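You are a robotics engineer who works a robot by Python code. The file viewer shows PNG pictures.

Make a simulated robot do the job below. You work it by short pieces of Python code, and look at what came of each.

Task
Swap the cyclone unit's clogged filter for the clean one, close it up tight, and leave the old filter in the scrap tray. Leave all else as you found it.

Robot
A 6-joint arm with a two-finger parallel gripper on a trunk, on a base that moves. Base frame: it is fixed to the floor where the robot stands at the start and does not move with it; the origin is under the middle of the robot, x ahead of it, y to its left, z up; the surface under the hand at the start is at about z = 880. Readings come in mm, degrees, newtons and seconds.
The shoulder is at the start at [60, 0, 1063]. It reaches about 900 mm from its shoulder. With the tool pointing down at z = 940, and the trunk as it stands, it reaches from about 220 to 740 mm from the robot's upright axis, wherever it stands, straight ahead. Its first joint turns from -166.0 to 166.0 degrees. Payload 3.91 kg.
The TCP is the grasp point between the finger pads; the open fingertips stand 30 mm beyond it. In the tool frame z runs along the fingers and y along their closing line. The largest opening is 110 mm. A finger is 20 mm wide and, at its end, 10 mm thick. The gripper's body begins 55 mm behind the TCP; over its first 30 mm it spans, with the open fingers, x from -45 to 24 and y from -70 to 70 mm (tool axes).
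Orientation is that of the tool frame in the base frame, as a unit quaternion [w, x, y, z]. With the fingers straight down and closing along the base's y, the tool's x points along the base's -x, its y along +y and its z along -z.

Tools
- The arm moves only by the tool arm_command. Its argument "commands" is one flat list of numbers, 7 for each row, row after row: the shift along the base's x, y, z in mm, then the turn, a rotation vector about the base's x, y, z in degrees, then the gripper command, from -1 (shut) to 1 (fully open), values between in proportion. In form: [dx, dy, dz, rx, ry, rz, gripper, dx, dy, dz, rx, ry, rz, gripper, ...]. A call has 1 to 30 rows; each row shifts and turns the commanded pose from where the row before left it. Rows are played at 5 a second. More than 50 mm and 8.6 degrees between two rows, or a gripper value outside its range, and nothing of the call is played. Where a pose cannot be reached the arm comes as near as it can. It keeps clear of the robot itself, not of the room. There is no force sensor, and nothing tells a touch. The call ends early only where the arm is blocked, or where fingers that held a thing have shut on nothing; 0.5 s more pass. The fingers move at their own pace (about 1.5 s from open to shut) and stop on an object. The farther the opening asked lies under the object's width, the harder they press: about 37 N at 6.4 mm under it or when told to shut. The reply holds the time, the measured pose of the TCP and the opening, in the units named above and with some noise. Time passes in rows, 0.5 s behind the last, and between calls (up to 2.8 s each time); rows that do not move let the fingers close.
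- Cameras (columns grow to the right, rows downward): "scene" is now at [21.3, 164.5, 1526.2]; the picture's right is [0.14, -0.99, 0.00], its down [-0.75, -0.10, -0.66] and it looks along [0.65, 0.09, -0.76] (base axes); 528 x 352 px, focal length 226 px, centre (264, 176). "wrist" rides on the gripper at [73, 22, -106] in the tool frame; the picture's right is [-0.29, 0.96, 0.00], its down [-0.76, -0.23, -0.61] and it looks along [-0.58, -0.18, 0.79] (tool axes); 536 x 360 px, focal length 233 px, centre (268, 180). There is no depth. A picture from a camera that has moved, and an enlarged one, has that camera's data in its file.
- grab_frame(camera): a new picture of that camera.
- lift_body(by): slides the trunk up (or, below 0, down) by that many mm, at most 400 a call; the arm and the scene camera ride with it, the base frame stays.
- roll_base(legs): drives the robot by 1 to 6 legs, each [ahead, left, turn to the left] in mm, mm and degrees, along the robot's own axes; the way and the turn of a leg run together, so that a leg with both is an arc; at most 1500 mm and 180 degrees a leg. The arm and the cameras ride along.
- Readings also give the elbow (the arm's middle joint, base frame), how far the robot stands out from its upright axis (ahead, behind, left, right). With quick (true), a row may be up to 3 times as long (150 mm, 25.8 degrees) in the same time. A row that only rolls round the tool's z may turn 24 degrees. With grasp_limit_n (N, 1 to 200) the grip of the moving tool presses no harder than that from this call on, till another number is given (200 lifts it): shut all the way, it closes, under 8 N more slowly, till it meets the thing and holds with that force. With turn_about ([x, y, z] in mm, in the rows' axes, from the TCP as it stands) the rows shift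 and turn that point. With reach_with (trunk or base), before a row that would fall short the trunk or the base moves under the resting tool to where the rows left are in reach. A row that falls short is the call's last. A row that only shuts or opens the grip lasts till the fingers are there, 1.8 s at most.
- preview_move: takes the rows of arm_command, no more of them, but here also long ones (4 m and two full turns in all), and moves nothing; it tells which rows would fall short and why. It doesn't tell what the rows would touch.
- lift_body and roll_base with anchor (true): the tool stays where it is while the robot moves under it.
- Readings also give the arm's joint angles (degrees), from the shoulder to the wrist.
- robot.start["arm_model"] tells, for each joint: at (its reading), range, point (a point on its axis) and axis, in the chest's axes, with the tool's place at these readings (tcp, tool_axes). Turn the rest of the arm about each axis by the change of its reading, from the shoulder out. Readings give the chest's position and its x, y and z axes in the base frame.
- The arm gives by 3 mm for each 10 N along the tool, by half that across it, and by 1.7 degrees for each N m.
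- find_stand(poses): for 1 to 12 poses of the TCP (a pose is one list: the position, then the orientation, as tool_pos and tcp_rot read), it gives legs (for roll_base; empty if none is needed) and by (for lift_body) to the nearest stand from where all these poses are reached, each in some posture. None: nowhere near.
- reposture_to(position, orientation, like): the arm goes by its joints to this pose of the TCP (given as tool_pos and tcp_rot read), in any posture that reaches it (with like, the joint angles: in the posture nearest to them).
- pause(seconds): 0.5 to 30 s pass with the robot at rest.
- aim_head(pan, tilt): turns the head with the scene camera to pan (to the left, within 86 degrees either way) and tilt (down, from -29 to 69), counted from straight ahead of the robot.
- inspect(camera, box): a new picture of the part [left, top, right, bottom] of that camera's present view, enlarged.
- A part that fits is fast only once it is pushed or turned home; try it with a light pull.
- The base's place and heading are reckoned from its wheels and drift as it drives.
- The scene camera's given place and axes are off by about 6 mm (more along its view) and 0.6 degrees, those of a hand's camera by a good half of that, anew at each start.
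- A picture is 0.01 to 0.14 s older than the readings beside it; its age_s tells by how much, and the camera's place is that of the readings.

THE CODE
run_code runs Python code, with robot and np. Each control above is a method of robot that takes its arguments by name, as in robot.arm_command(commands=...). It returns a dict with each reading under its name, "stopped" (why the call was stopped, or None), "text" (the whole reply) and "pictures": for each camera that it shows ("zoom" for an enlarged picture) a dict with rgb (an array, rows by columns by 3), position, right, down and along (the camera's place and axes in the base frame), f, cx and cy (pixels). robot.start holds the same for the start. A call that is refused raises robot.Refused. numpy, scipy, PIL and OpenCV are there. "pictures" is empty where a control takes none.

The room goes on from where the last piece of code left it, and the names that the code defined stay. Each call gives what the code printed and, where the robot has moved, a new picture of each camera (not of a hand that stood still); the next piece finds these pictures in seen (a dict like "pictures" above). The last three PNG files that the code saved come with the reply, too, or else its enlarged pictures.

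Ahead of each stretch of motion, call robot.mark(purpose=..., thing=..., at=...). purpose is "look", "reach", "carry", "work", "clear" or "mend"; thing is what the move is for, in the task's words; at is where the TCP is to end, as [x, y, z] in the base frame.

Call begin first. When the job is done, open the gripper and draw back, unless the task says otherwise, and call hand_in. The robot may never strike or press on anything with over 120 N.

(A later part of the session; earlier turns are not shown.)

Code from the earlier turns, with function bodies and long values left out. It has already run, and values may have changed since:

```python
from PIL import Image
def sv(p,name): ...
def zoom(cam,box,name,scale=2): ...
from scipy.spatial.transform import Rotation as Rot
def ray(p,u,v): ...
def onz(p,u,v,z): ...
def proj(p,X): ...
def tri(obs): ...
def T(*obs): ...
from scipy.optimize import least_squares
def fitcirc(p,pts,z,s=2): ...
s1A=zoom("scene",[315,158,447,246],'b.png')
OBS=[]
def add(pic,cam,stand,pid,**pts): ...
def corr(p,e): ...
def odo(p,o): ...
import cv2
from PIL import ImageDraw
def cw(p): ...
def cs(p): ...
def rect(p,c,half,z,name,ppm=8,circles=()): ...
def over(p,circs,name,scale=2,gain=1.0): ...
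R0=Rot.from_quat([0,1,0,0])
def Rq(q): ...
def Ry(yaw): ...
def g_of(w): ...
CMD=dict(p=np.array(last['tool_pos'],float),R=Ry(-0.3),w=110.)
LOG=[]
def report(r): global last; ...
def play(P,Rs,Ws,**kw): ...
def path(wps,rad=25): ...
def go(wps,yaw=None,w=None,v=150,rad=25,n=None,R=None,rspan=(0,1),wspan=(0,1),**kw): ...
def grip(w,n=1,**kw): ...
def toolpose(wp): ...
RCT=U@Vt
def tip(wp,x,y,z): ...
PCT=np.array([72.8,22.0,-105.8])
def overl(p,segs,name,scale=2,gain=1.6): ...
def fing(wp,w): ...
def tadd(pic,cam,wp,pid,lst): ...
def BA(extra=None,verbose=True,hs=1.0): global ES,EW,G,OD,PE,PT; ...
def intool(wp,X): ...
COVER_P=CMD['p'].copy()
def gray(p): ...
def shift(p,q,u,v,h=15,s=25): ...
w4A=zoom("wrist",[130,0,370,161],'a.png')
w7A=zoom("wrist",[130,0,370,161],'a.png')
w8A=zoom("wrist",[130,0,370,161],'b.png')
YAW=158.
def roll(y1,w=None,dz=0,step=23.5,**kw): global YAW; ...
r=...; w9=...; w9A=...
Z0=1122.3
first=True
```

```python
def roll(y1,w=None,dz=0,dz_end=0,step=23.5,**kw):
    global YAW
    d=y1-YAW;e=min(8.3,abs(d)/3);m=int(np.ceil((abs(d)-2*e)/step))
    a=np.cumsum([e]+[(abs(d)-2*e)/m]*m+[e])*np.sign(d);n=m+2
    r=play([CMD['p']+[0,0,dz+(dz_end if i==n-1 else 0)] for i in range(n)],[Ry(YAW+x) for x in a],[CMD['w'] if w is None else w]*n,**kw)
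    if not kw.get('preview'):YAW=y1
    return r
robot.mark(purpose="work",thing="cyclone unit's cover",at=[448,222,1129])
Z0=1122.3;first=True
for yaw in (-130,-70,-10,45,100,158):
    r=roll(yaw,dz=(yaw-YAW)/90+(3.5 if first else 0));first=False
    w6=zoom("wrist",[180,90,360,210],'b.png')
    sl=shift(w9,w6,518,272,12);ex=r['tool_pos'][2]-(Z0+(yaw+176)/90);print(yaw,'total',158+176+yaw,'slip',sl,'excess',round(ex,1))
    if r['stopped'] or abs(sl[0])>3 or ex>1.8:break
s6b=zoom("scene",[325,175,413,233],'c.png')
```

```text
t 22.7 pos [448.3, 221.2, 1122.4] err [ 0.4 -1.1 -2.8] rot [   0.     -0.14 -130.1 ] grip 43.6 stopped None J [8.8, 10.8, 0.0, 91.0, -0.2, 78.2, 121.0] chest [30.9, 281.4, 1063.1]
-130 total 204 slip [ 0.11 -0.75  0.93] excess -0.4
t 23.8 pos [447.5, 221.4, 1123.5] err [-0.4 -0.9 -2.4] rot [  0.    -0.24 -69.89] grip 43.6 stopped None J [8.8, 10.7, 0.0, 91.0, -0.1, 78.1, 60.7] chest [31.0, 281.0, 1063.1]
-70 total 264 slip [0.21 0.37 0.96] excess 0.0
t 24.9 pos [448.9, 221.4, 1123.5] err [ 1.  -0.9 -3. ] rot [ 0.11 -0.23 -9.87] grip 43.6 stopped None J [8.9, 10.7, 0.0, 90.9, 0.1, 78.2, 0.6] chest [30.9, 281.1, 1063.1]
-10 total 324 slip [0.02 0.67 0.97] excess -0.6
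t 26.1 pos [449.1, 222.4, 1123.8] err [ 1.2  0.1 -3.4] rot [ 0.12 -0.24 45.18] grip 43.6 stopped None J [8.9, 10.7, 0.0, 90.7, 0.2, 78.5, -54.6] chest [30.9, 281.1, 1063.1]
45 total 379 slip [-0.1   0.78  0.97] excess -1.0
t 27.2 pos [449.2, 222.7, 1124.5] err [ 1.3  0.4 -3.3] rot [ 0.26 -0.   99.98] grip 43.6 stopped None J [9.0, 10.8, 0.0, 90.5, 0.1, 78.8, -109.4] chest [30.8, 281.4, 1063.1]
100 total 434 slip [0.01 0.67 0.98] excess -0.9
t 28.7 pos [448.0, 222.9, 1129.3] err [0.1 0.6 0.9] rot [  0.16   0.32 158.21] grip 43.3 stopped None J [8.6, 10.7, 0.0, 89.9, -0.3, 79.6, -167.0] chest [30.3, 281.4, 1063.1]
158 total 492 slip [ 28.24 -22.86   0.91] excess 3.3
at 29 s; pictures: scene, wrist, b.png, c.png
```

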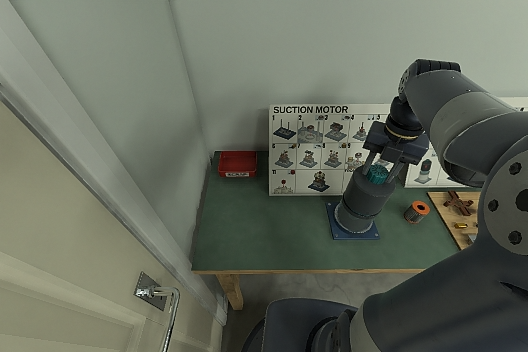

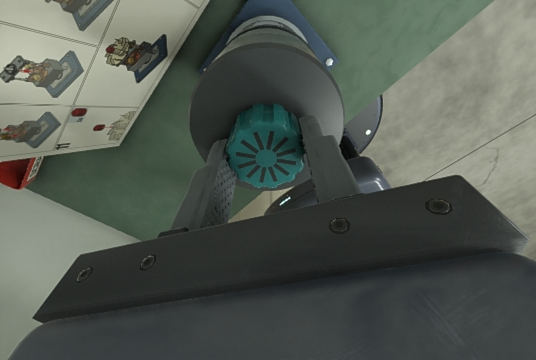

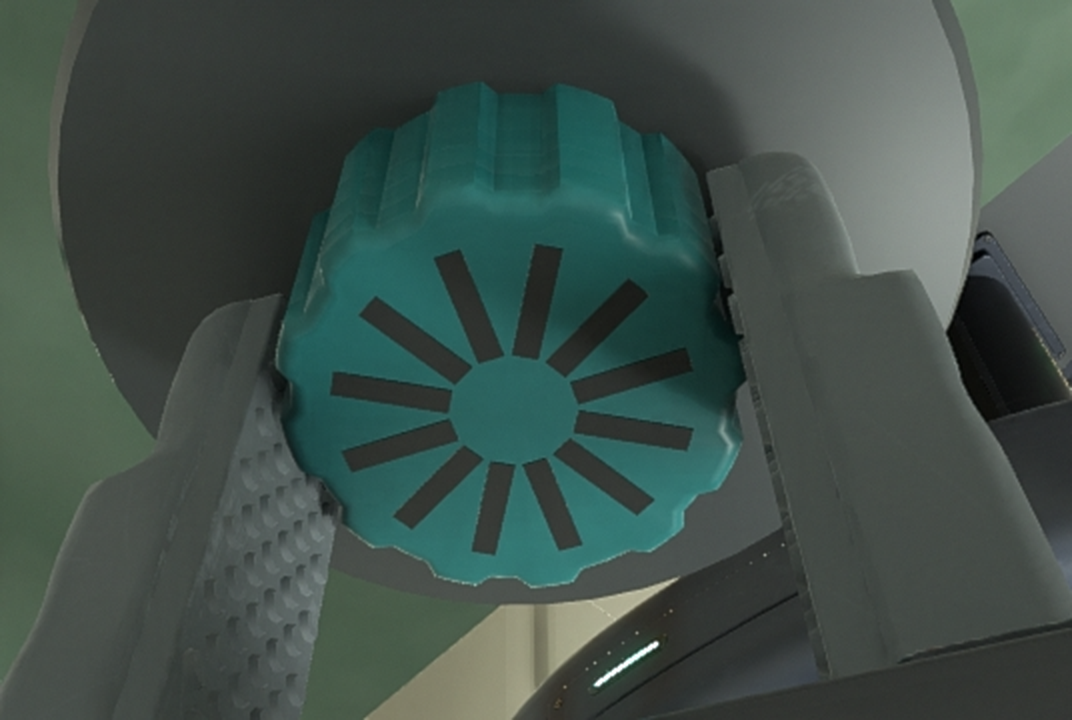

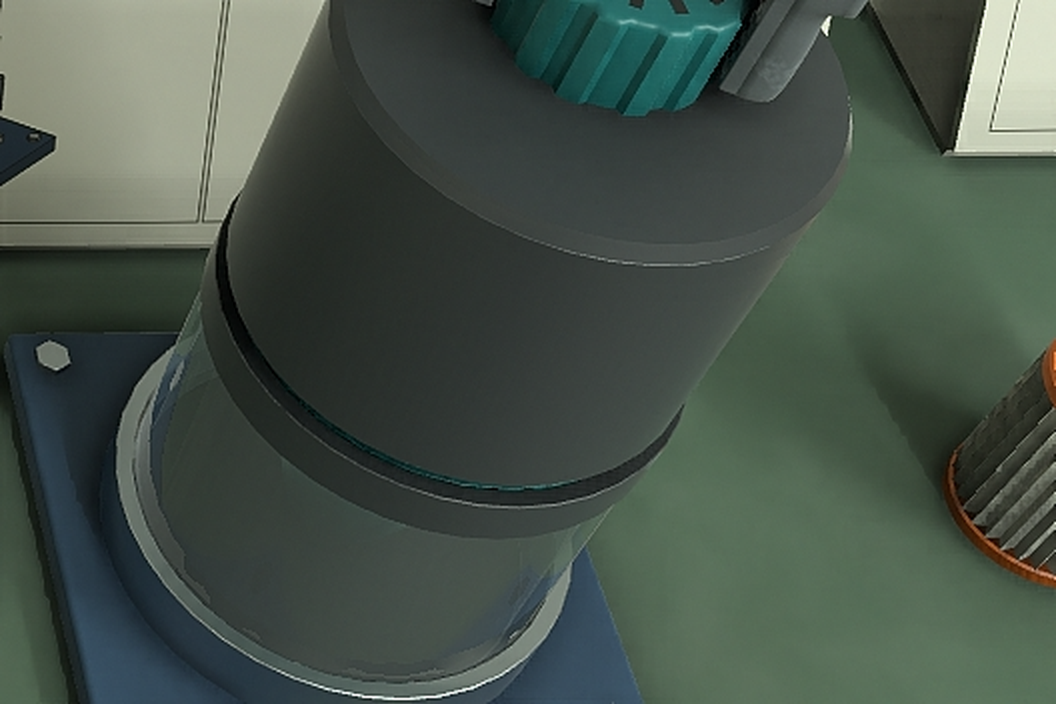

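```python
w10=w6;w10A=zoom("wrist",[130,0,370,161],'a.png');w10F=zoom("wrist",[120,5,420,206],'a.png'); s10=zoom("scene",[315,158,447,246],'b.png')
add(w7A,'w',1,'w7',bBR=(342,185))
add(w8A,'w',1,'w8',bBR=(897,282))
add(w9A,'w',1,'w9',bBL=(338,189))
BA()
from scipy.ndimage import map_coordinates,gaussian_filter
def circ3(c,ax,r,a):
    ax=np.asarray(ax,float);ax=ax/np.linalg.norm(ax);e1=np.cross([0,1,0],ax);e1/=np.linalg.norm(e1);e2=np.cross(ax,e1)
    a=np.radians(np.asarray(a,float));return np.asarray(c)+r*(np.cos(a)[:,None]*e1+np.sin(a)[:,None]*e2)
def edges(p,c,r,angs,ax=(0,0,1),s=6,thr=2.0):
    angs=np.asarray(angs,float)
    U=proj(p,circ3(c,ax,r,angs));Tn=proj(p,circ3(c,ax,r,angs+.5))-U;N=np.c_[Tn[:,1],-Tn[:,0]];N/=np.linalg.norm(N,axis=1)[:,None]
    t=np.arange(-s,s+.01,.25);im=gaussian_filter(p['rgb'].astype(float),(.8,.8,0));out=[]
    H,W=im.shape[:2]
    for u,n in zip(U,N):
        Q=u+t[:,None]*n-.5
        if Q.min()<1 or Q[:,0].max()>W-2 or Q[:,1].max()>H-2:continue
        pr=np.stack([map_coordinates(im[...,k],[Q[:,1],Q[:,0]],order=3,prefilter=False) for k in range(3)],1)
        g=np.linalg.norm(np.gradient(pr,.25,axis=0),axis=1);i=g.argmax()
        if g[i]>thr and 0<i<len(t)-1:out.append(u+t[i]*n)
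    return np.array(out).reshape(-1,2)
def cres(p,E,c,r,ax=(0,0,1)):
    # signed pixel distance of edge points from the projected circle
    U=proj(p,circ3(c,ax,r,np.arange(0,361,1.5)));Tn=np.diff(U,axis=0);M=(U[1:]+U[:-1])/2
    i=np.linalg.norm(E[:,None]-M[None],axis=2).argmin(1);N=np.c_[Tn[i,1],-Tn[i,0]];N/=np.linalg.norm(N,axis=1)[:,None]
    return ((E-M[i])*N).sum(1)
def showE(p,Es,name,gain=1.5,scale=2):
    I=Image.fromarray(np.clip(p['rgb']*gain,0,255).astype(np.uint8));I=I.resize((I.width*scale,I.height*scale),Image.LANCZOS);d=ImageDraw.Draw(I)
    for E,col in zip(Es,['red','yellow','cyan','magenta','lime','white']*3):
        for u,v in E*scale:d.ellipse([u-1.5,v-1.5,u+1,v+1],fill=col)
    I.save(name)
def spokes(p):
    im=p['rgb'].astype(float);t=(im[...,1]+im[...,2])/2-im[...,0]
    m=(gaussian_filter(t,.7)<14).astype(np.uint8);n,lab,st,cen=cv2.connectedComponentsWithStats(m)
    return np.array([cen[i]+.5 for i in range(1,n) if 450<st[i,4]<1200])
for nm,p in (('w4',w4),('w9',w9),('w10',w10)):
    C=spokes(p);q=cw(p);tp,tR=toolpose(p)
    print(nm,len(C))
    for dz in (7.3,9,10,11):
        P=np.array([tR.T@(onz(q,u,v,tp[2]-dz)-tp) for u,v in C]);c=P.mean(0)
        print('  ',dz,c.round(2),np.linalg.norm(P-c,axis=1).mean().round(3),(np.degrees(np.angle(np.exp(12j*np.arctan2(*(P-c)[:,1::-1].T)).mean()))/12).round(2))
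```

```text
cost 9213.800376628129 116
ES [25.79 -9.01 53.96 -1.01  0.52  0.9 ] [1.32 1.22 2.04 0.11 0.1  0.09]
EW [ 1.77  3.55 17.36  1.9  -0.55 -0.33] [0.19 0.61 0.94 0.09 0.08 0.06]
OD [ 2.93 37.04 -0.33] G [  9.4  -2.   29.5  20.5  23.2  42.3 -59.8] [0.1 0.2 0.9 0.3 0.1 0.2 1. ]
bBL [477.  276.  945.3] [0.5 0.5 1.5]
bBR [477.7 169.9 949. ] [0.4 0.4 1.5]
bFL [377.5 264.1 946.9] [0.4 0.4 1.5]
bFR [390.1 161.6 946.5] [0.4 0.4 1.5]
filt [463.7  49.4 980.6] [0.4 0.7 1.4]
h1 [394.6 -69.9 955.9] [0.6 1.2 1.7]
h2 [ 402.6 -131.9  955.8] [0.7 1.5 1.7]
knob [ 435.1  219.2 1134.7] [0.4 0.3 1.1]
m1 [ 425.8 -234.8  941. ] [0.9 2.  2. ]
m2 [ 501.2 -223.3  940.9] [1. 2. 2.]
wBL [551.9 -20.4 938.9] [0.8 1.  1.7]
wFL [356.2 -45.4 938.7] [0.7 1.1 1.7]
wFR [ 377.9 -208.5  938.5] [0.9 1.8 1.7]
big bFL s0 [-0.1  2.3]
big bBL s0 [ -1.  -12.2]
big bBR s0 [ 6.8 10. ]
big filt s0 [-3.5  3.3]
big wFR s0 [ 0.3 -3. ]
big bFR w0 [3.2 6.5]
big bBR w0 [-1.5 -8.7]
big wBL w0 [-2.   2.3]
big bFL w1 [-0.5  5.3]
big knob w1 [ 1.2 -4. ]
big wBL w1 [-2.4 -0.8]
big bFL s1 [5.5 0.4]
big bFR s1 [ 4.3 -0.2]
big bBL s1 [ 2.6 -9.1]
big filt s1 [-6.  3.]
big wBL s1 [-1.9  2.1]
big bFL w2 [ 6.7 -1.6]
big filt w2 [-4.1  3.8]
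big bFR w3 [ 1.3 -6.3]
big filt w3 [-4.   4.5]
big knob s3 [ 2.2 -1.5]
big bBR w7 [ 8.9 -1.7]
big bBR w8 [-19.  -17.5]
big bBL w9 [2.6 9.3]
big f (1, -1, 69.7) w [ 3.2 -0. ]
big f (-1, -1, 69.7) w [4.3 1.3]
big f (1, 1, 69.7) w [-1.7  2.7]
big f (1, 1, 110) w [2.6 2.2]
big f (1, 1, 110) w [6.3 2.5]
big f (-1, -1, 110) w [-0.1  3.6]
big f (1, -1, 69.7) s [-0.7  4.1]
big f (-1, -1, 69.7) s [-2.2  0.1]
big f (1, 1, 69.7) s [-6.2  5.9]
big s (1, 1) s [-1.4 -2.1]
big s (0, 1) s [-0.2 -2.4]
big s (1, -1) s [ 4.3 -3.5]
big s (1, 1) w [-2.5 -0.3]
big f (1, -1, 59.5) w [4.  0.3]
big f (-1, -1, 59.5) w [4.2 2.2]
big f (1, 1, 59.5) w [-2.2  1.9]
big f (1, -1, 59.5) s [-2.   4.4]
big f (1, 1, 59.5) s [-3.5  6.6]
big s (1, 1) s [-2.8 -0.5]
big s (0, 1) s [-1.9 -0.9]
big s (1, -1) s [ 2.5 -2.4]
w4 12
   7.3 [ 1.09 -0.    7.3 ] 10.61 -8.05
   9 [ 0.12 -0.33  9.  ] 10.788 -8.05
   10 [-0.46 -0.53 10.  ] 10.892 -8.05
   11 [-1.03 -0.72 11.  ] 10.996 -8.05
w9 12
   7.3 [ 0.48 -0.02  7.3 ] 10.65 -12.2
   9 [-0.51 -0.35  9.  ] 10.829 -12.2
   10 [-1.09 -0.54 10.  ] 10.934 -12.2
   11 [-1.67 -0.74 11.  ] 11.039 -12.2
w10 12
   7.3 [3.15 0.68 7.3 ] 10.3 -2.71
   9 [2.21 0.36 9.  ] 10.472 -2.71
   10 [ 1.65  0.17 10.  ] 10.574 -2.71
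   11 [ 1.1  -0.02 11.  ] 10.675 -2.71
at 29 s; pictures: a.png, b.png
```

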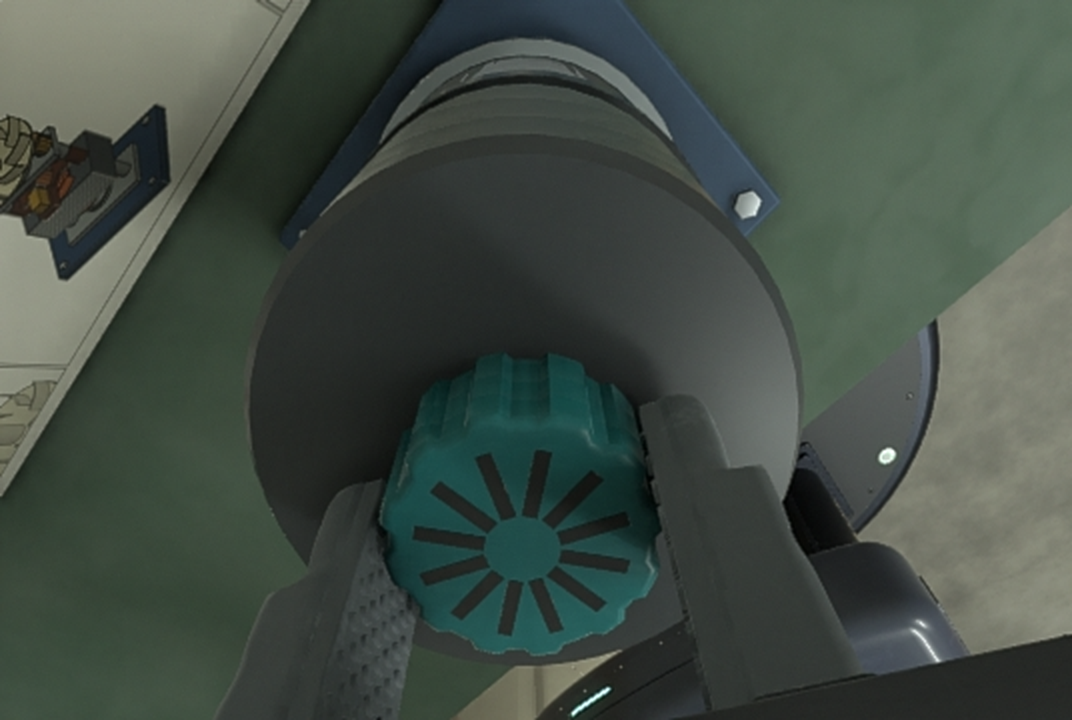

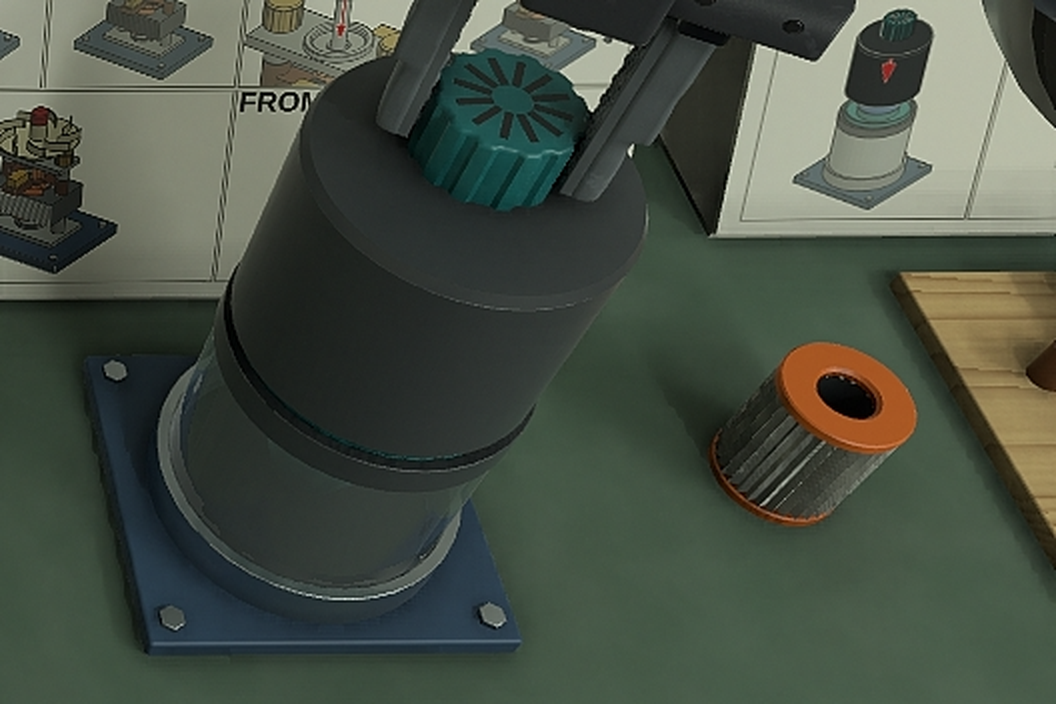

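```python
def tpr(p):
    a,R=toolpose(p);return a.round(1),(Rot.from_matrix(R)*R0.inv()).as_rotvec(degrees=True).round(2),p['age_s']
for nm in 'w2A w3A w4 w4A w5 w7A w8A w9 w9A w10 w10A w10F'.split():print(nm,tpr(globals()[nm]))
del OBS[-3:]
BA(verbose=False)
for p,uv in((w7A,(342,185)),(w8A,(897,282)),(w9A,(338,189)),(w10F,(748,204))):
    print(onz(cw(p),uv[0]/2,uv[1]/2,892).round(1))
```

```text
w2A (array([ 441.9,  221.7, 1166.8]), array([-0.35, -0.12,  0.22]), 0.021)
w3A (array([ 448.2,  221.2, 1122.4]), array([-0.02,  0.04,  0.05]), 0.048)
w4 (array([ 448.7,  221.4, 1122.4]), array([-0.09,  0.14,  0.16]), 0.041)
w4A (array([ 448.7,  221.4, 1122.4]), array([-0.09,  0.14,  0.16]), 0.041)
w5 (array([ 448.7,  221.4, 1122.4]), array([-0.09,  0.14,  0.16]), 0.037)
w7A (array([ 448.3,  222.3, 1122.4]), array([-1.900e-01, -4.000e-02,  8.978e+01]), 0.045)
w8A (array([ 448.2,  222.2, 1122.7]), array([ -0.18,   0.  , 158.  ]), 0.03)
w9 (array([ 447.9,  222.5, 1122.7]), array([-1.1000e-01, -2.7000e-01, -1.7619e+02]), 0.038)
w9A (array([ 447.9,  222.5, 1122.7]), array([-1.1000e-01, -2.7000e-01, -1.7619e+02]), 0.038)
w10 (array([ 448.7,  221.2, 1129. ]), array([1.3000e-01, 4.0000e-01, 1.5792e+02]), 0.038)
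w10A (array([ 448.7,  221.2, 1129. ]), array([1.3000e-01, 4.0000e-01, 1.5792e+02]), 0.038)
w10F (array([ 448.7,  221.2, 1129. ]), array([1.3000e-01, 4.0000e-01, 1.5792e+02]), 0.038)
[511.6 170.2 892. ]
[402.9 154.8 892. ]
[494.3 289.4 892. ]
[402.8 153.1 892. ]
at 29 s; pictures: none, as the robot has not moved
```

```python
add(w7A,'w',1,'w7',bBR=(342,185))
add(w8A,'w',1,'w8',bFR=(897,282))
add(w9A,'w',1,'w9',bBL=(338,189))
add(w10F,'w',1,'w10',bFR=(748,204))
BA()
def tcam(p):
    # the corrected wrist camera in the tool frame
    q=dict(p);q['position']=PCT.copy();q['right'],q['down'],q['along']=RCT.T;return cw(q)
for nm,p in (('w4',w4),('w9',w9),('w10',w10)):
    C=spokes(p);q=tcam(p)
    print(nm,len(C))
    for dz in (7.3,9,10,11):
        P=np.array([onz(q,u,v,dz) for u,v in C]);c=P.mean(0)
        print('  ',dz,c.round(2),np.linalg.norm(P-c,axis=1).mean().round(3))
# rim of the cover in the tool frame
for nm,p,z in (('w4A',w4A,7.3),('w9A',w9A,7),('w10A',w10A,10.3)):
    q=tcam(p);E=edges(q,[.5,0,z+36],52.4,np.r_[70:130:2,-95:-35:2],s=6)
    s=least_squares(lambda x:cres(q,E,[x[0],x[1],z+36],x[2]),[0,0,52],loss='soft_l1',f_scale=.5);print(nm,s.x.round(2),len(E),np.median(np.abs(s.fun)).round(2))
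showE(q,[E],'a.png')
```

```text
cost 81.53984619088129 118
ES [-2.57  1.86  3.18 -0.31 -0.14  0.18] [1.44 1.28 2.3  0.11 0.1  0.09]
EW [ 1.44  1.05  8.3   0.02 -0.25  0.03] [0.2  0.6  0.97 0.08 0.07 0.06]
OD [-1.65  0.46 -0.11] G [  9.7   0.7  29.6  23.1  25.3  46.1 -63.9] [0.1 0.2 0.9 0.3 0.2 0.3 1. ]
bBL [494.9 289.1 891.6] [0.5 0.5 1.8]
bBR [511.  169.4 891.6] [0.5 0.4 1.8]
bFL [385.7 273.8 891.6] [0.4 0.5 1.8]
bFR [401.9 154.5 891.5] [0.4 0.4 1.8]
filt [486.5  25.8 937.7] [0.5 0.9 1.6]
h1 [ 408.5 -111.6  907.7] [0.7 1.4 1.9]
h2 [ 418.3 -183.   907.7] [0.8 1.7 1.9]
knob [ 448.5  221.8 1113.7] [0.4 0.3 1.2]
m1 [ 446.  -301.5  891.4] [1.  2.4 2.3]
m2 [ 533.8 -289.7  891.5] [1.2 2.3 2.3]
wBL [592.6 -53.6 887.2] [1.  1.2 2. ]
wFL [364.8 -83.7 887. ] [0.7 1.3 1.9]
wFR [ 391.  -271.7  887. ] [1.  2.1 2. ]
big wBL w1 [ 2.5 -2. ]
big f (-1, -1, 69.7) s [ 0.2 -2.2]
w4 12
   7.3 [ 0.2  -0.01  7.3 ] 11.558
   9 [-0.85 -0.35  9.  ] 11.741
   10 [-1.48 -0.56 10.  ] 11.849
   11 [-2.1  -0.76 11.  ] 11.957
w9 12
   7.3 [-0.47 -0.03  7.3 ] 11.598
   9 [-1.54 -0.38  9.  ] 11.782
   10 [-2.17 -0.58 10.  ] 11.89
   11 [-2.79 -0.78 11.  ] 11.998
w10 12
   7.3 [2.46 0.74 7.3 ] 11.205
   9 [1.44 0.4  9.  ] 11.383
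   10 [ 0.84  0.21 10.  ] 11.488
   11 [2.4e-01 1.0e-02 1.1e+01] 11.592
w4A [-0.38 -0.13 52.35] 56 0.2
w9A [-0.44 -0.22 52.32] 55 0.35
w10A [-2.000e-02 -0.000e+00  5.205e+01] 49 0.97
at 29 s; pictures: a.png
```

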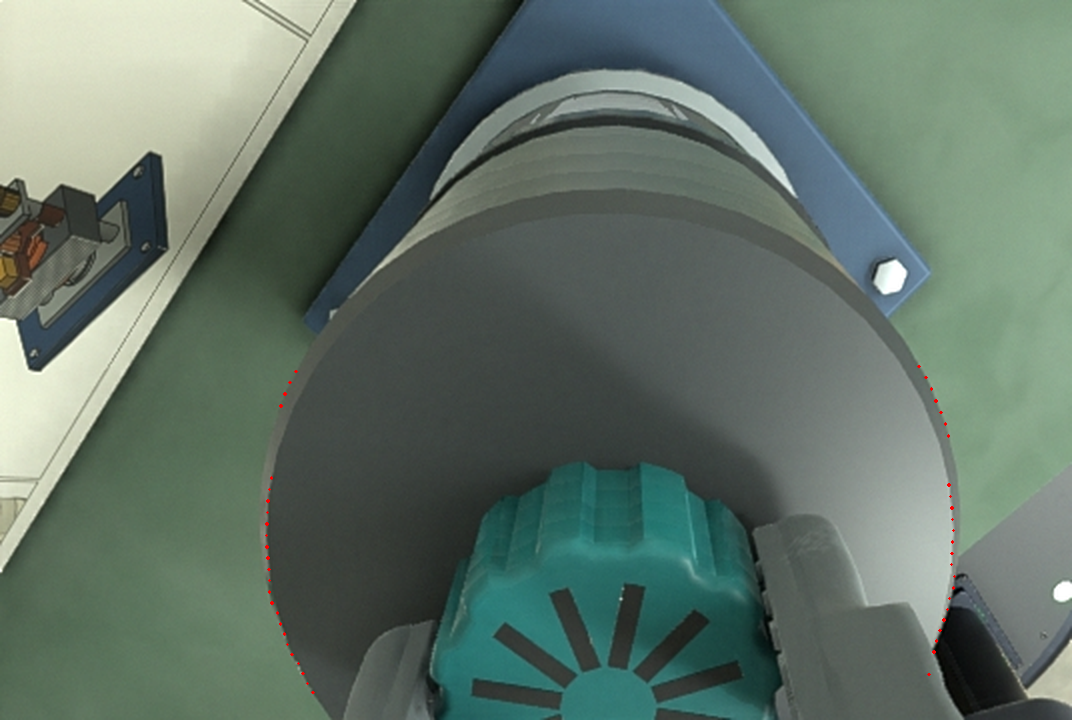

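```python
robot.mark(purpose="carry",thing="cyclone unit's cover",at=[400,515,1011])
COVER_OFF=CMD['p'].copy()
r=go(COVER_OFF+[0,0,6],n=1)
w6=zoom("wrist",[180,90,360,210],'b.png');sl=shift(w10,w6,548,248,12);print(sl)
if r['tool_pos'][2]-CMD['p'][2]>-1 and abs(sl[1])<4:
    r=go(COVER_OFF+[0,0,102],v=100)
w11=zoom("wrist",[180,90,360,210],'b.png');print(shift(w10,w11,548,248,12))
s11=zoom("scene",[305,115,470,225],'a.png');s11b=zoom("scene",[322,162,410,220],'c.png')
```

```text
t 29.4 pos [446.6, 224.3, 1135.3] err [-1.3  2.   0.9] rot [  0.16   0.16 158.1 ] grip 43.3 stopped None J [8.6, 10.3, 0.0, 89.4, -0.2, 80.5, -167.0] chest [30.5, 281.5, 1063.1]
[-0.1   0.04  1.  ]
t 31.0 pos [449.1, 225.1, 1231.2] err [1.2 2.8 0.8] rot [  0.16   0.32 158.1 ] grip 43.3 stopped None J [8.5, 8.6, 0.0, 74.7, -0.2, 96.9, -166.9] chest [30.5, 281.5, 1063.1]
[-0.11 -0.09  0.99]
at 31 s; pictures: scene, wrist, b.png, a.png, c.png
```

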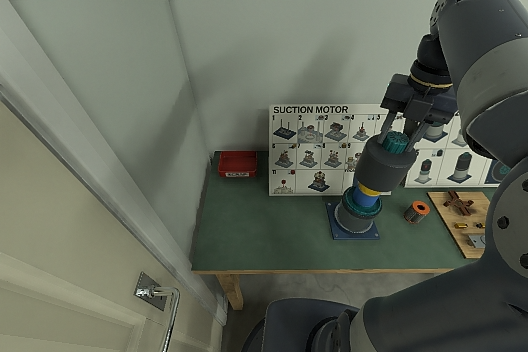

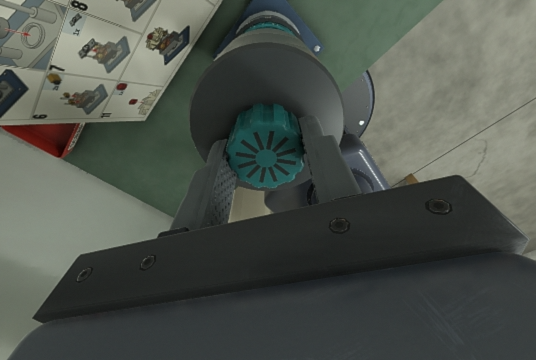

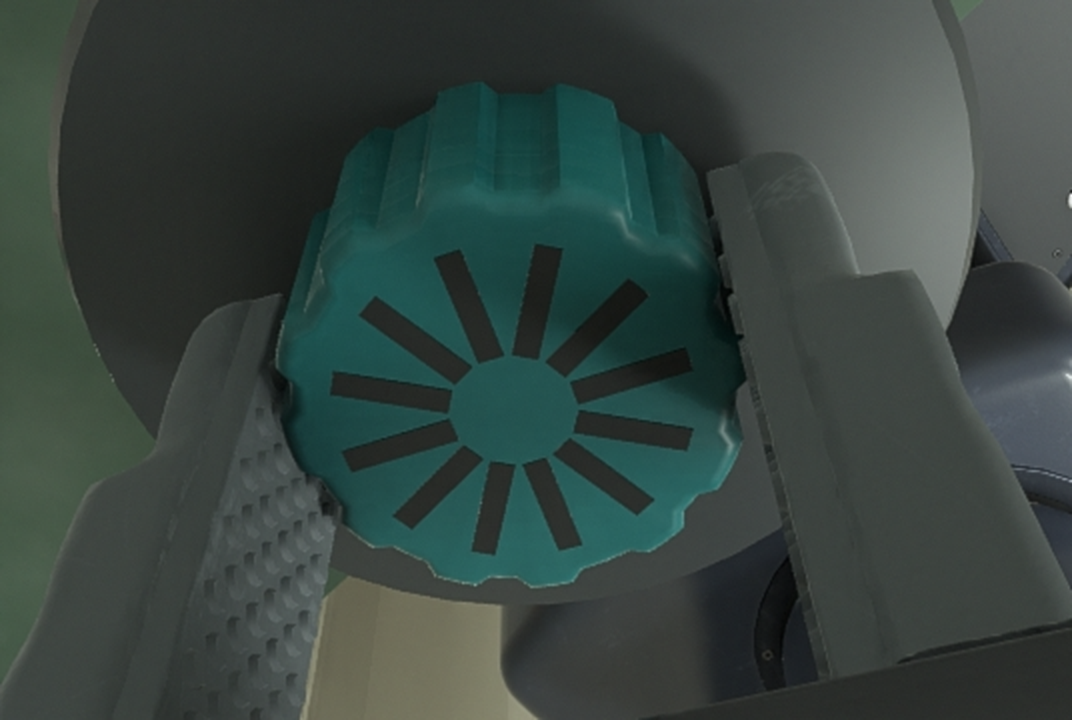

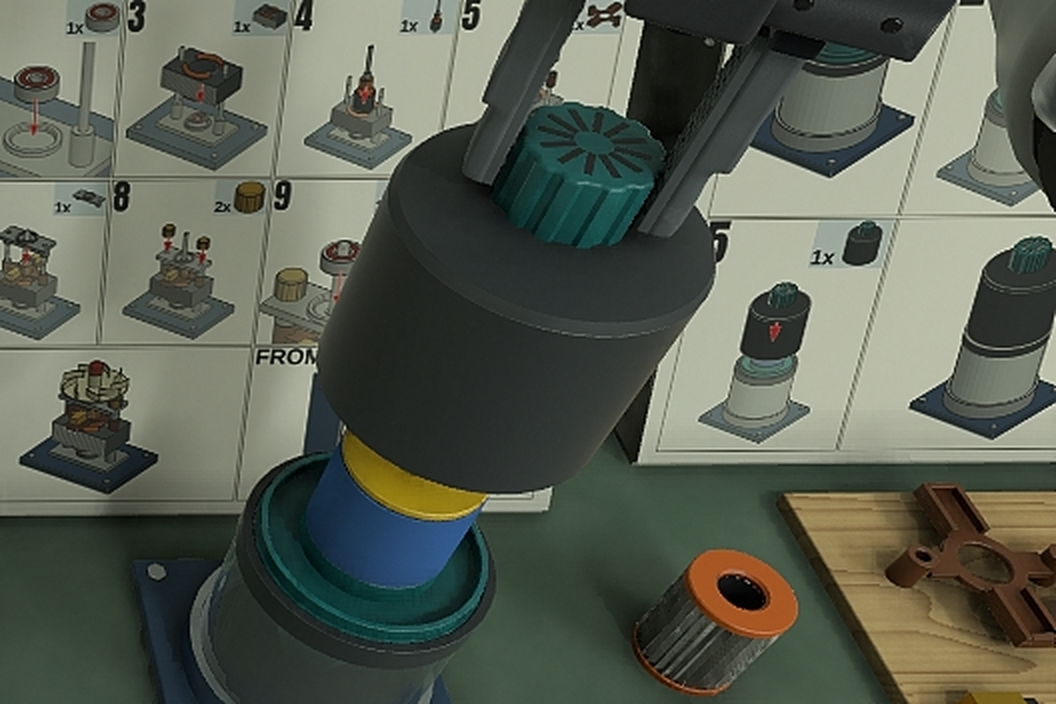

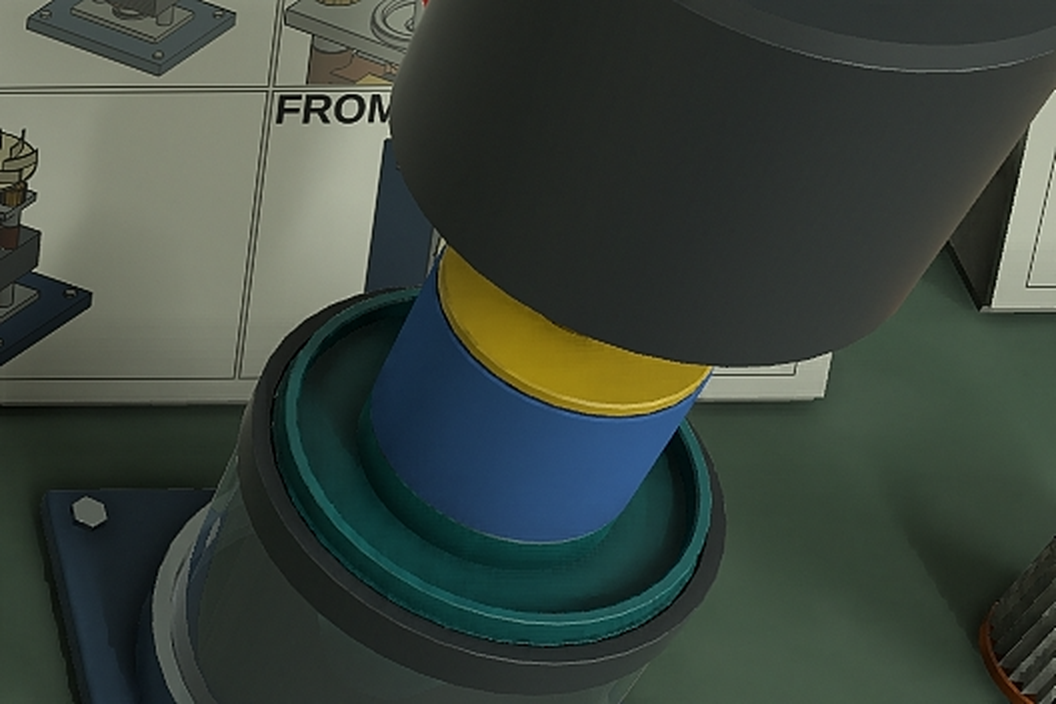

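```python
print(tpr(w11))
UC=PT['knob'][:2].copy()
def fitzr(p,pts,cxy,z0,r0,s=2):
    E=np.array(pts,float)/s
    f=least_squares(lambda x:cres(p,E,[cxy[0],cxy[1],x[0]],x[1]),[z0,r0]);return f.x.round(1),np.abs(f.fun).max().round(1)
q=cs(s11b)
print('bolt check',2*proj(q,PT['bBL']))
print('cover bottom',fitzr(q,[(393,150),(420,213),(470,265),(560,323),(650,356),(735,366),(820,356)],(448.7,222.8),1100,52))
print('cap rim low',fitzr(q,[(438,280),(460,335),(520,388),(620,416),(690,395)],UC,1055,28))
print('sleeve bottom',fitzr(q,[(371,410),(395,470),(460,523),(540,543),(600,530)],UC,1000,28))
print('teal rim',fitzr(q,[(286,410),(320,505),(420,590),(540,621),(660,585),(711,500),(340,315)],UC,1000,48))
print('black ring',fitzr(q,[(252,430),(300,545),(420,635),(540,661),(670,620),(726,520),(310,320)],UC,993,54))
print('knob z',[onz(cs(s11),594/2,145/2,z).round(1) for z in (1218,1220,1222)])
```

```text
(array([ 447.9,  224. , 1230.8]), array([9.0000e-02, 3.9000e-01, 1.5795e+02]), 0.027)
bolt check [ 87.97450882 511.08176567]
cover bottom (array([1102.3,   52.4]), np.float64(1.4))
cap rim low (array([1055.1,   29.3]), np.float64(0.9))
sleeve bottom (array([1006.9,   29.9]), np.float64(0.8))
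teal rim (array([1001.,   47.]), np.float64(2.9))
black ring (array([993.7,  52.8]), np.float64(3.1))
knob z [array([ 451.4,  221.2, 1218. ]), array([ 448.7,  222.7, 1220. ]), array([ 446.1,  224.2, 1222. ])]
at 31 s; pictures: none, as the robot has not moved
```

```python
COVER_UP=CMD['p'].copy()
robot.mark(purpose="carry",thing="cyclone unit's cover",at=[400,515,1009])
r=go([[418,400,1230],[400,515,1110],[400,515,1013]],yaw=45,v=150,rad=90,rspan=(0,.97));YAW=45.
r=go([400,515,1006.5],n=2)
w12=zoom("wrist",[180,90,360,210],'b.png');print(shift(w10,w12,548,248,12),tpr(w12))
s12=zoom("scene",[185,175,317,263],'a.png');s12b=zoom("scene",[322,162,410,220],'c.png')
```

```text
t 35.2 pos [400.3, 516.2, 1012.4] err [ 0.3  1.2 -0.6] rot [ 0.    0.12 44.77] grip 43.3 stopped None J [-37.6, 22.6, 0.0, 97.2, 0.0, 60.3, -7.5] chest [31.1, 280.9, 1062.6]
t 35.9 pos [400.5, 515.4, 1010.2] err [0.5 0.4 3.7] rot [ 0.12 -0.12 44.77] grip 43.3 stopped None J [-37.5, 22.9, 0.0, 97.5, 0.1, 59.5, -7.7] chest [30.9, 280.6, 1062.8]
[-0.35 -0.31  0.98] (array([ 400. ,  515.6, 1009.2]), array([ 0.12,  0.12, 44.73]), 0.021)
at 36 s; pictures: scene, wrist, b.png, a.png, c.png
```

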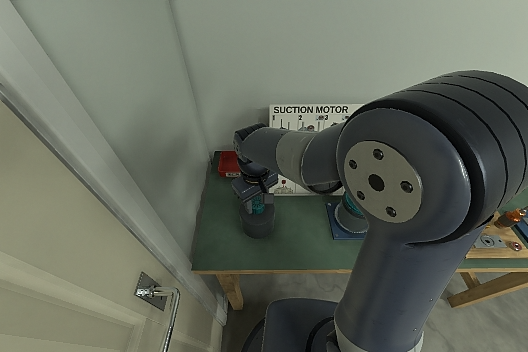

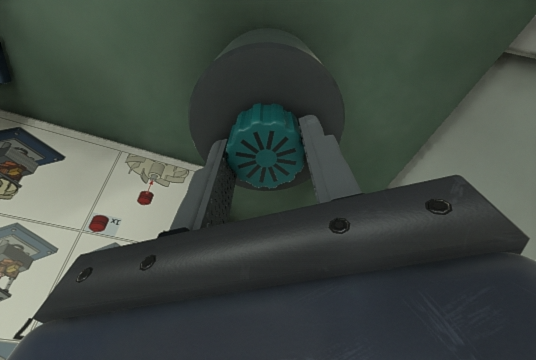

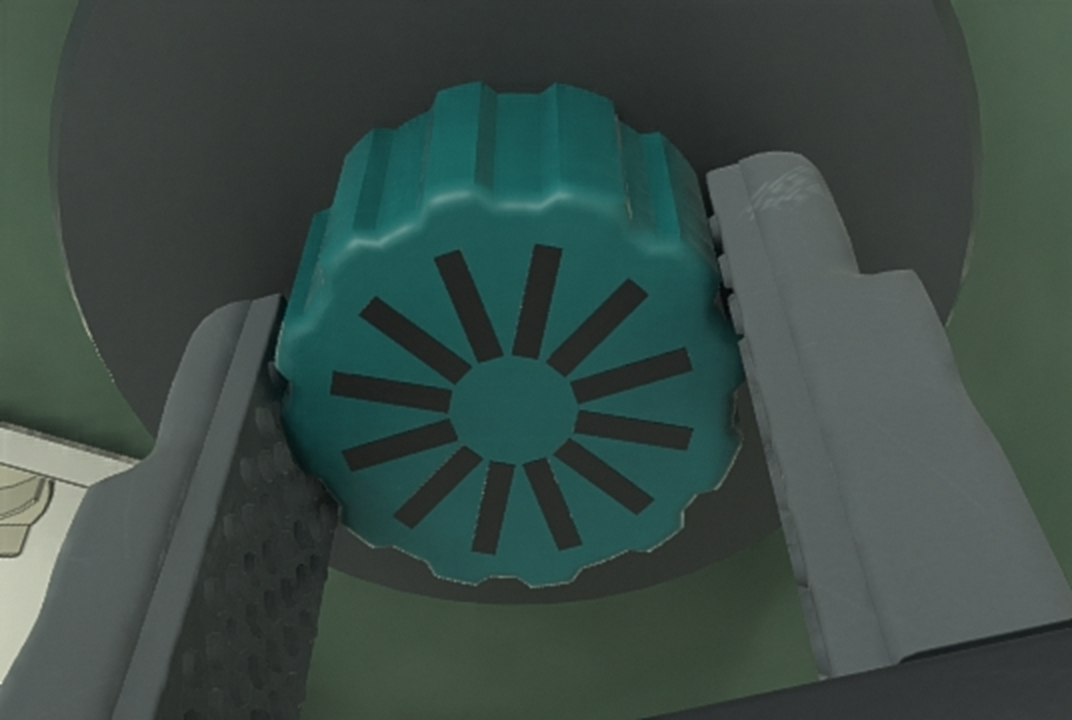

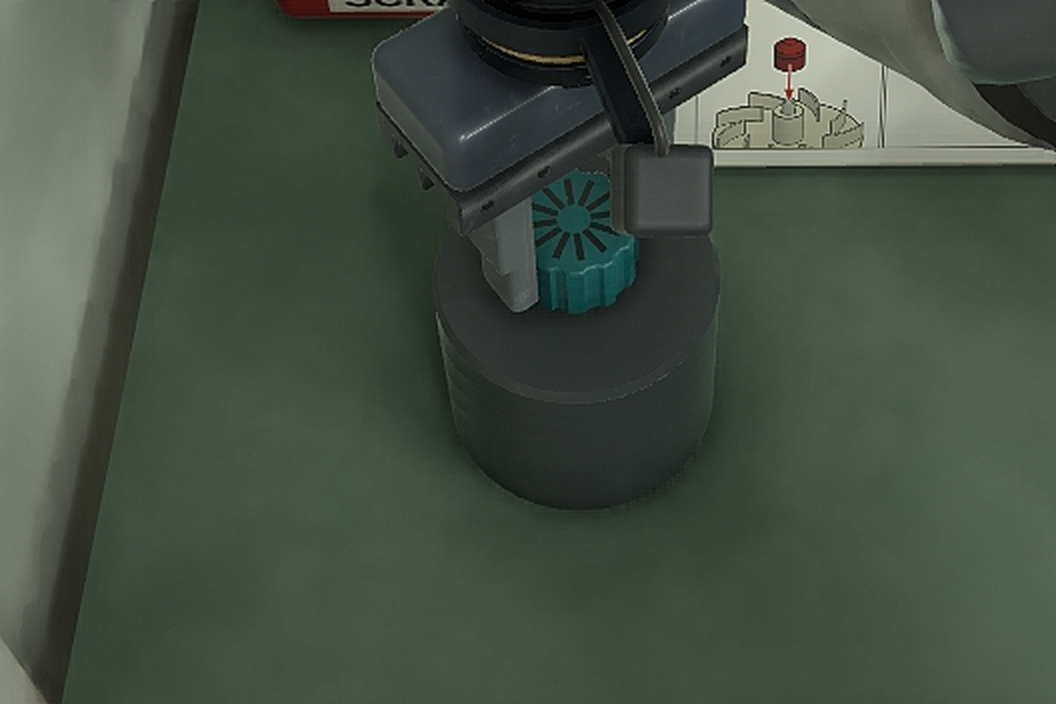

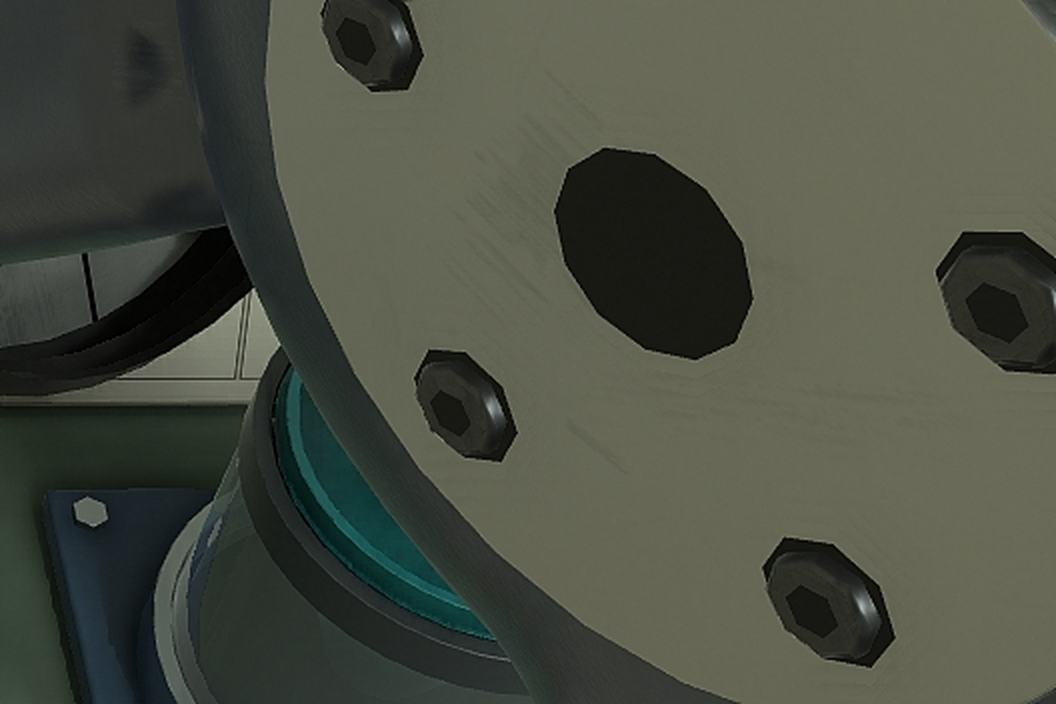

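```python
robot.mark(purpose="clear",thing="cyclone unit's cover",at=[400,515,1009])
r=grip(60)
w13=zoom("wrist",[180,90,360,210],'b.png');print(shift(w10,w13,548,248,12),tpr(w13))
COVER_PARK=CMD['p'].copy()
robot.mark(purpose="reach",thing="yellow filter cap",at=[448.5,222,1128])
r=go([[400,515,1100],[440,290,1150],[448,222,1150],[448,222,1127]],yaw=0,w=52,v=180,rad=50,rspan=(.15,.95),wspan=(.3,.8));YAW=0.
w14=zoom("wrist",[170,30,350,150],'a.png');s14=zoom("scene",[322,162,410,220],'c.png');print(tpr(w14))
```

```text
t 36.5 pos [401.7, 516.8, 1005.1] err [ 1.7  1.8 -1.4] rot [ 0.12  0.   44.77] grip 60.2 stopped None J [-37.5, 23.1, 0.0, 97.6, 0.1, 59.2, -7.7] chest [31.1, 280.8, 1062.6]
[1.71 8.24 0.98] (array([ 401.8,  516. , 1006.5]), array([2.00e-02, 1.20e-01, 4.47e+01]), 0.018)
t 39.3 pos [448.2, 221.5, 1127.2] err [ 0.2 -0.5  0.2] rot [-0.11  0.   -0.23] grip 53.6 stopped None J [9.0, 10.7, 0.0, 90.4, -0.1, 78.9, -9.2] chest [31.2, 280.3, 1063.0]
(array([ 449.1,  221.5, 1127.5]), array([-0.06,  0.05, -0.26]), 0.038)
at 39 s; pictures: scene, wrist, b.png, a.png, c.png
```

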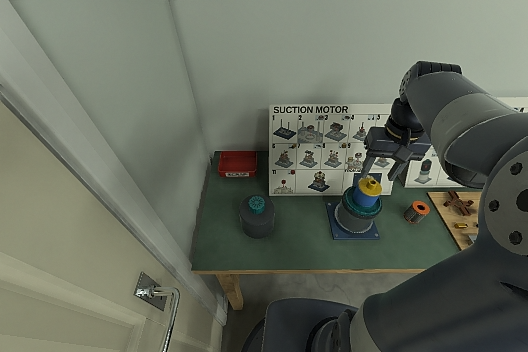

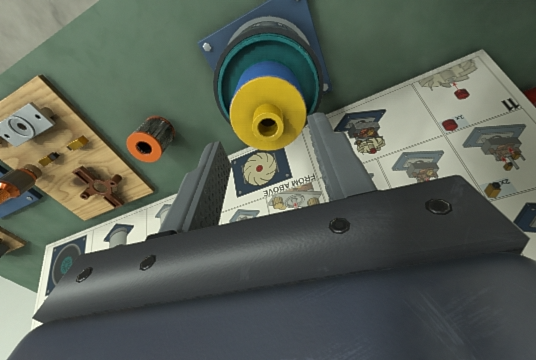

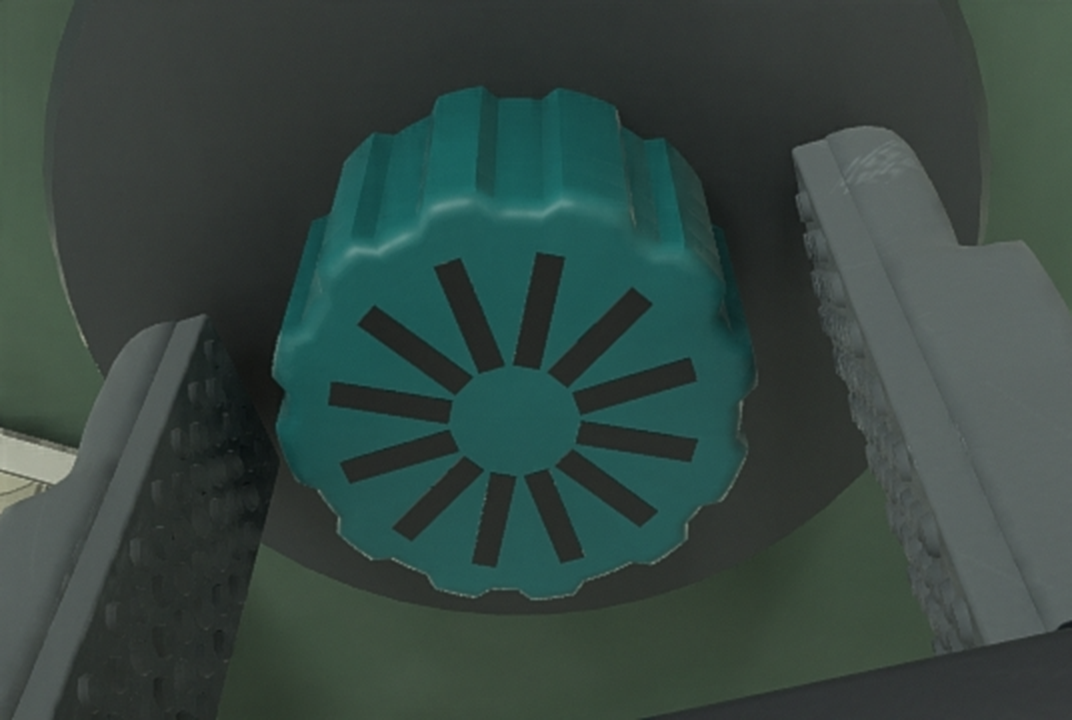

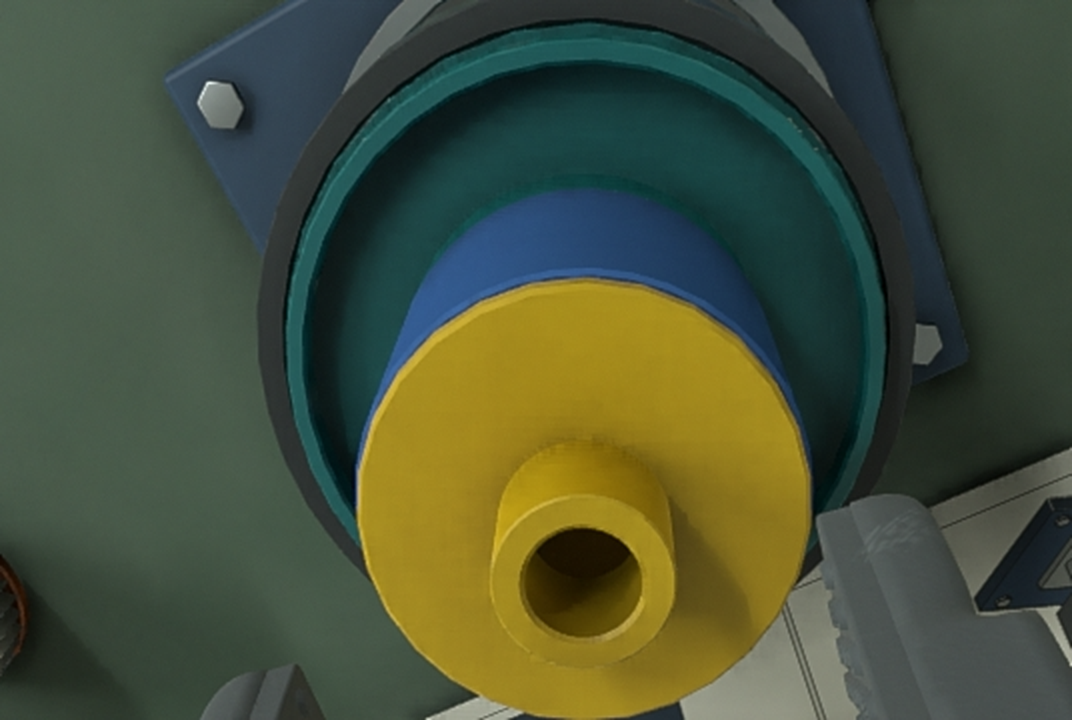

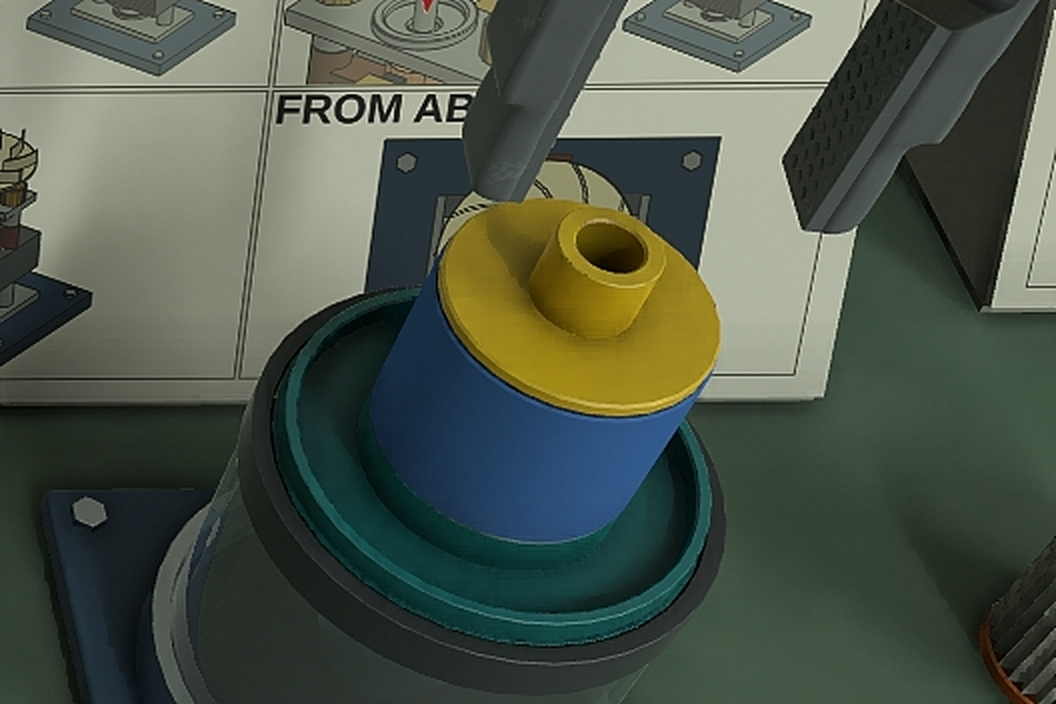

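```python
SFIX=corr(s1A,ES+PE['s1'])
def cs(p):
    assert np.linalg.norm(p['position']-s1A['position'])<4
    q=dict(p)
    for k in('position','right','down','along'):q[k]=SFIX[k]
    return q
print('bolt',2*proj(cs(s14),PT['bBL']),(89,512),2*proj(cw(w14),PT['bFR']),(220,104))
print('tube top',T((cw(w14),582.5,582),(cs(s14),611,247)))
def fit2(lst,c0,r0,s=4,free=True):
    Es=[edges(p,c0,r0,a,s=s) for p,a in lst]
    f=least_squares(lambda x:np.concatenate([cres(p,E,x[:3],x[3]) for (p,a),E in zip(lst,Es)]),[*c0,r0],loss='soft_l1',f_scale=.4)
    return f.x.round(2),np.median(np.abs(f.fun)).round(2)
def fitm(lst,c0,r0):
    f=least_squares(lambda x:np.concatenate([cres(p,np.array(E,float)/2,x[:3],x[3]) for p,E in lst]),[*c0,r0])
    return f.x.round(2),np.abs(f.fun).max().round(2)
qw,qs=cw(w14),cs(s14)
print('tube top',fitm([(qw,[(490,582),(583,494),(676,582),(583,667)]),(qs,[(558,238),(600,208),(665,258),(622,287)])],[448.5,222,1075],10))
print('tube foot',fitm([(qw,[(500,490),(535,453),(585,440),(635,455),(667,490)]),(qs,[(531,290),(555,325),(592,338),(625,330)])],[448.5,222,1058],10))
print('disc top',fitm([(qw,[(359,500),(400,378),(585,280),(760,365),(811,500),(745,655),(585,719),(420,650)]),(qs,[(440,275),(470,215),(545,198),(700,275),(720,330),(690,390),(620,408),(520,380)])],[448.5,222,1058],28))
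over(qs,[(*UC,1075,10.5),(*UC,1058,10.5),(*UC,1058,28),(*UC,1055,29.5),(*UC,1007,29.5),(*UC,1001,47)],'a.png')
over(qw,[(*UC,1075,10.5),(*UC,1058,10.5),(*UC,1058,28),(*UC,1055,29.5),(*UC,1007,29.5),(*UC,1001,47)],'b.png')
```

```text
bolt [ 87.04474336 509.560081  ] (89, 512) [215.85753042  98.30578869] (220, 104)
tube top (array([ 449.2,  221.3, 1074.1]), array([0.7, 0.7]))
tube top (array([ 449.71,  221.57, 1074.2 ,   11.  ]), np.float64(2.27))
tube foot (array([ 450.26,  221.4 , 1056.82,   11.67]), np.float64(3.29))
disc top (array([ 449.86,  221.7 , 1055.41,   29.13]), np.float64(2.65))
at 39 s; pictures: a.png, b.png
```

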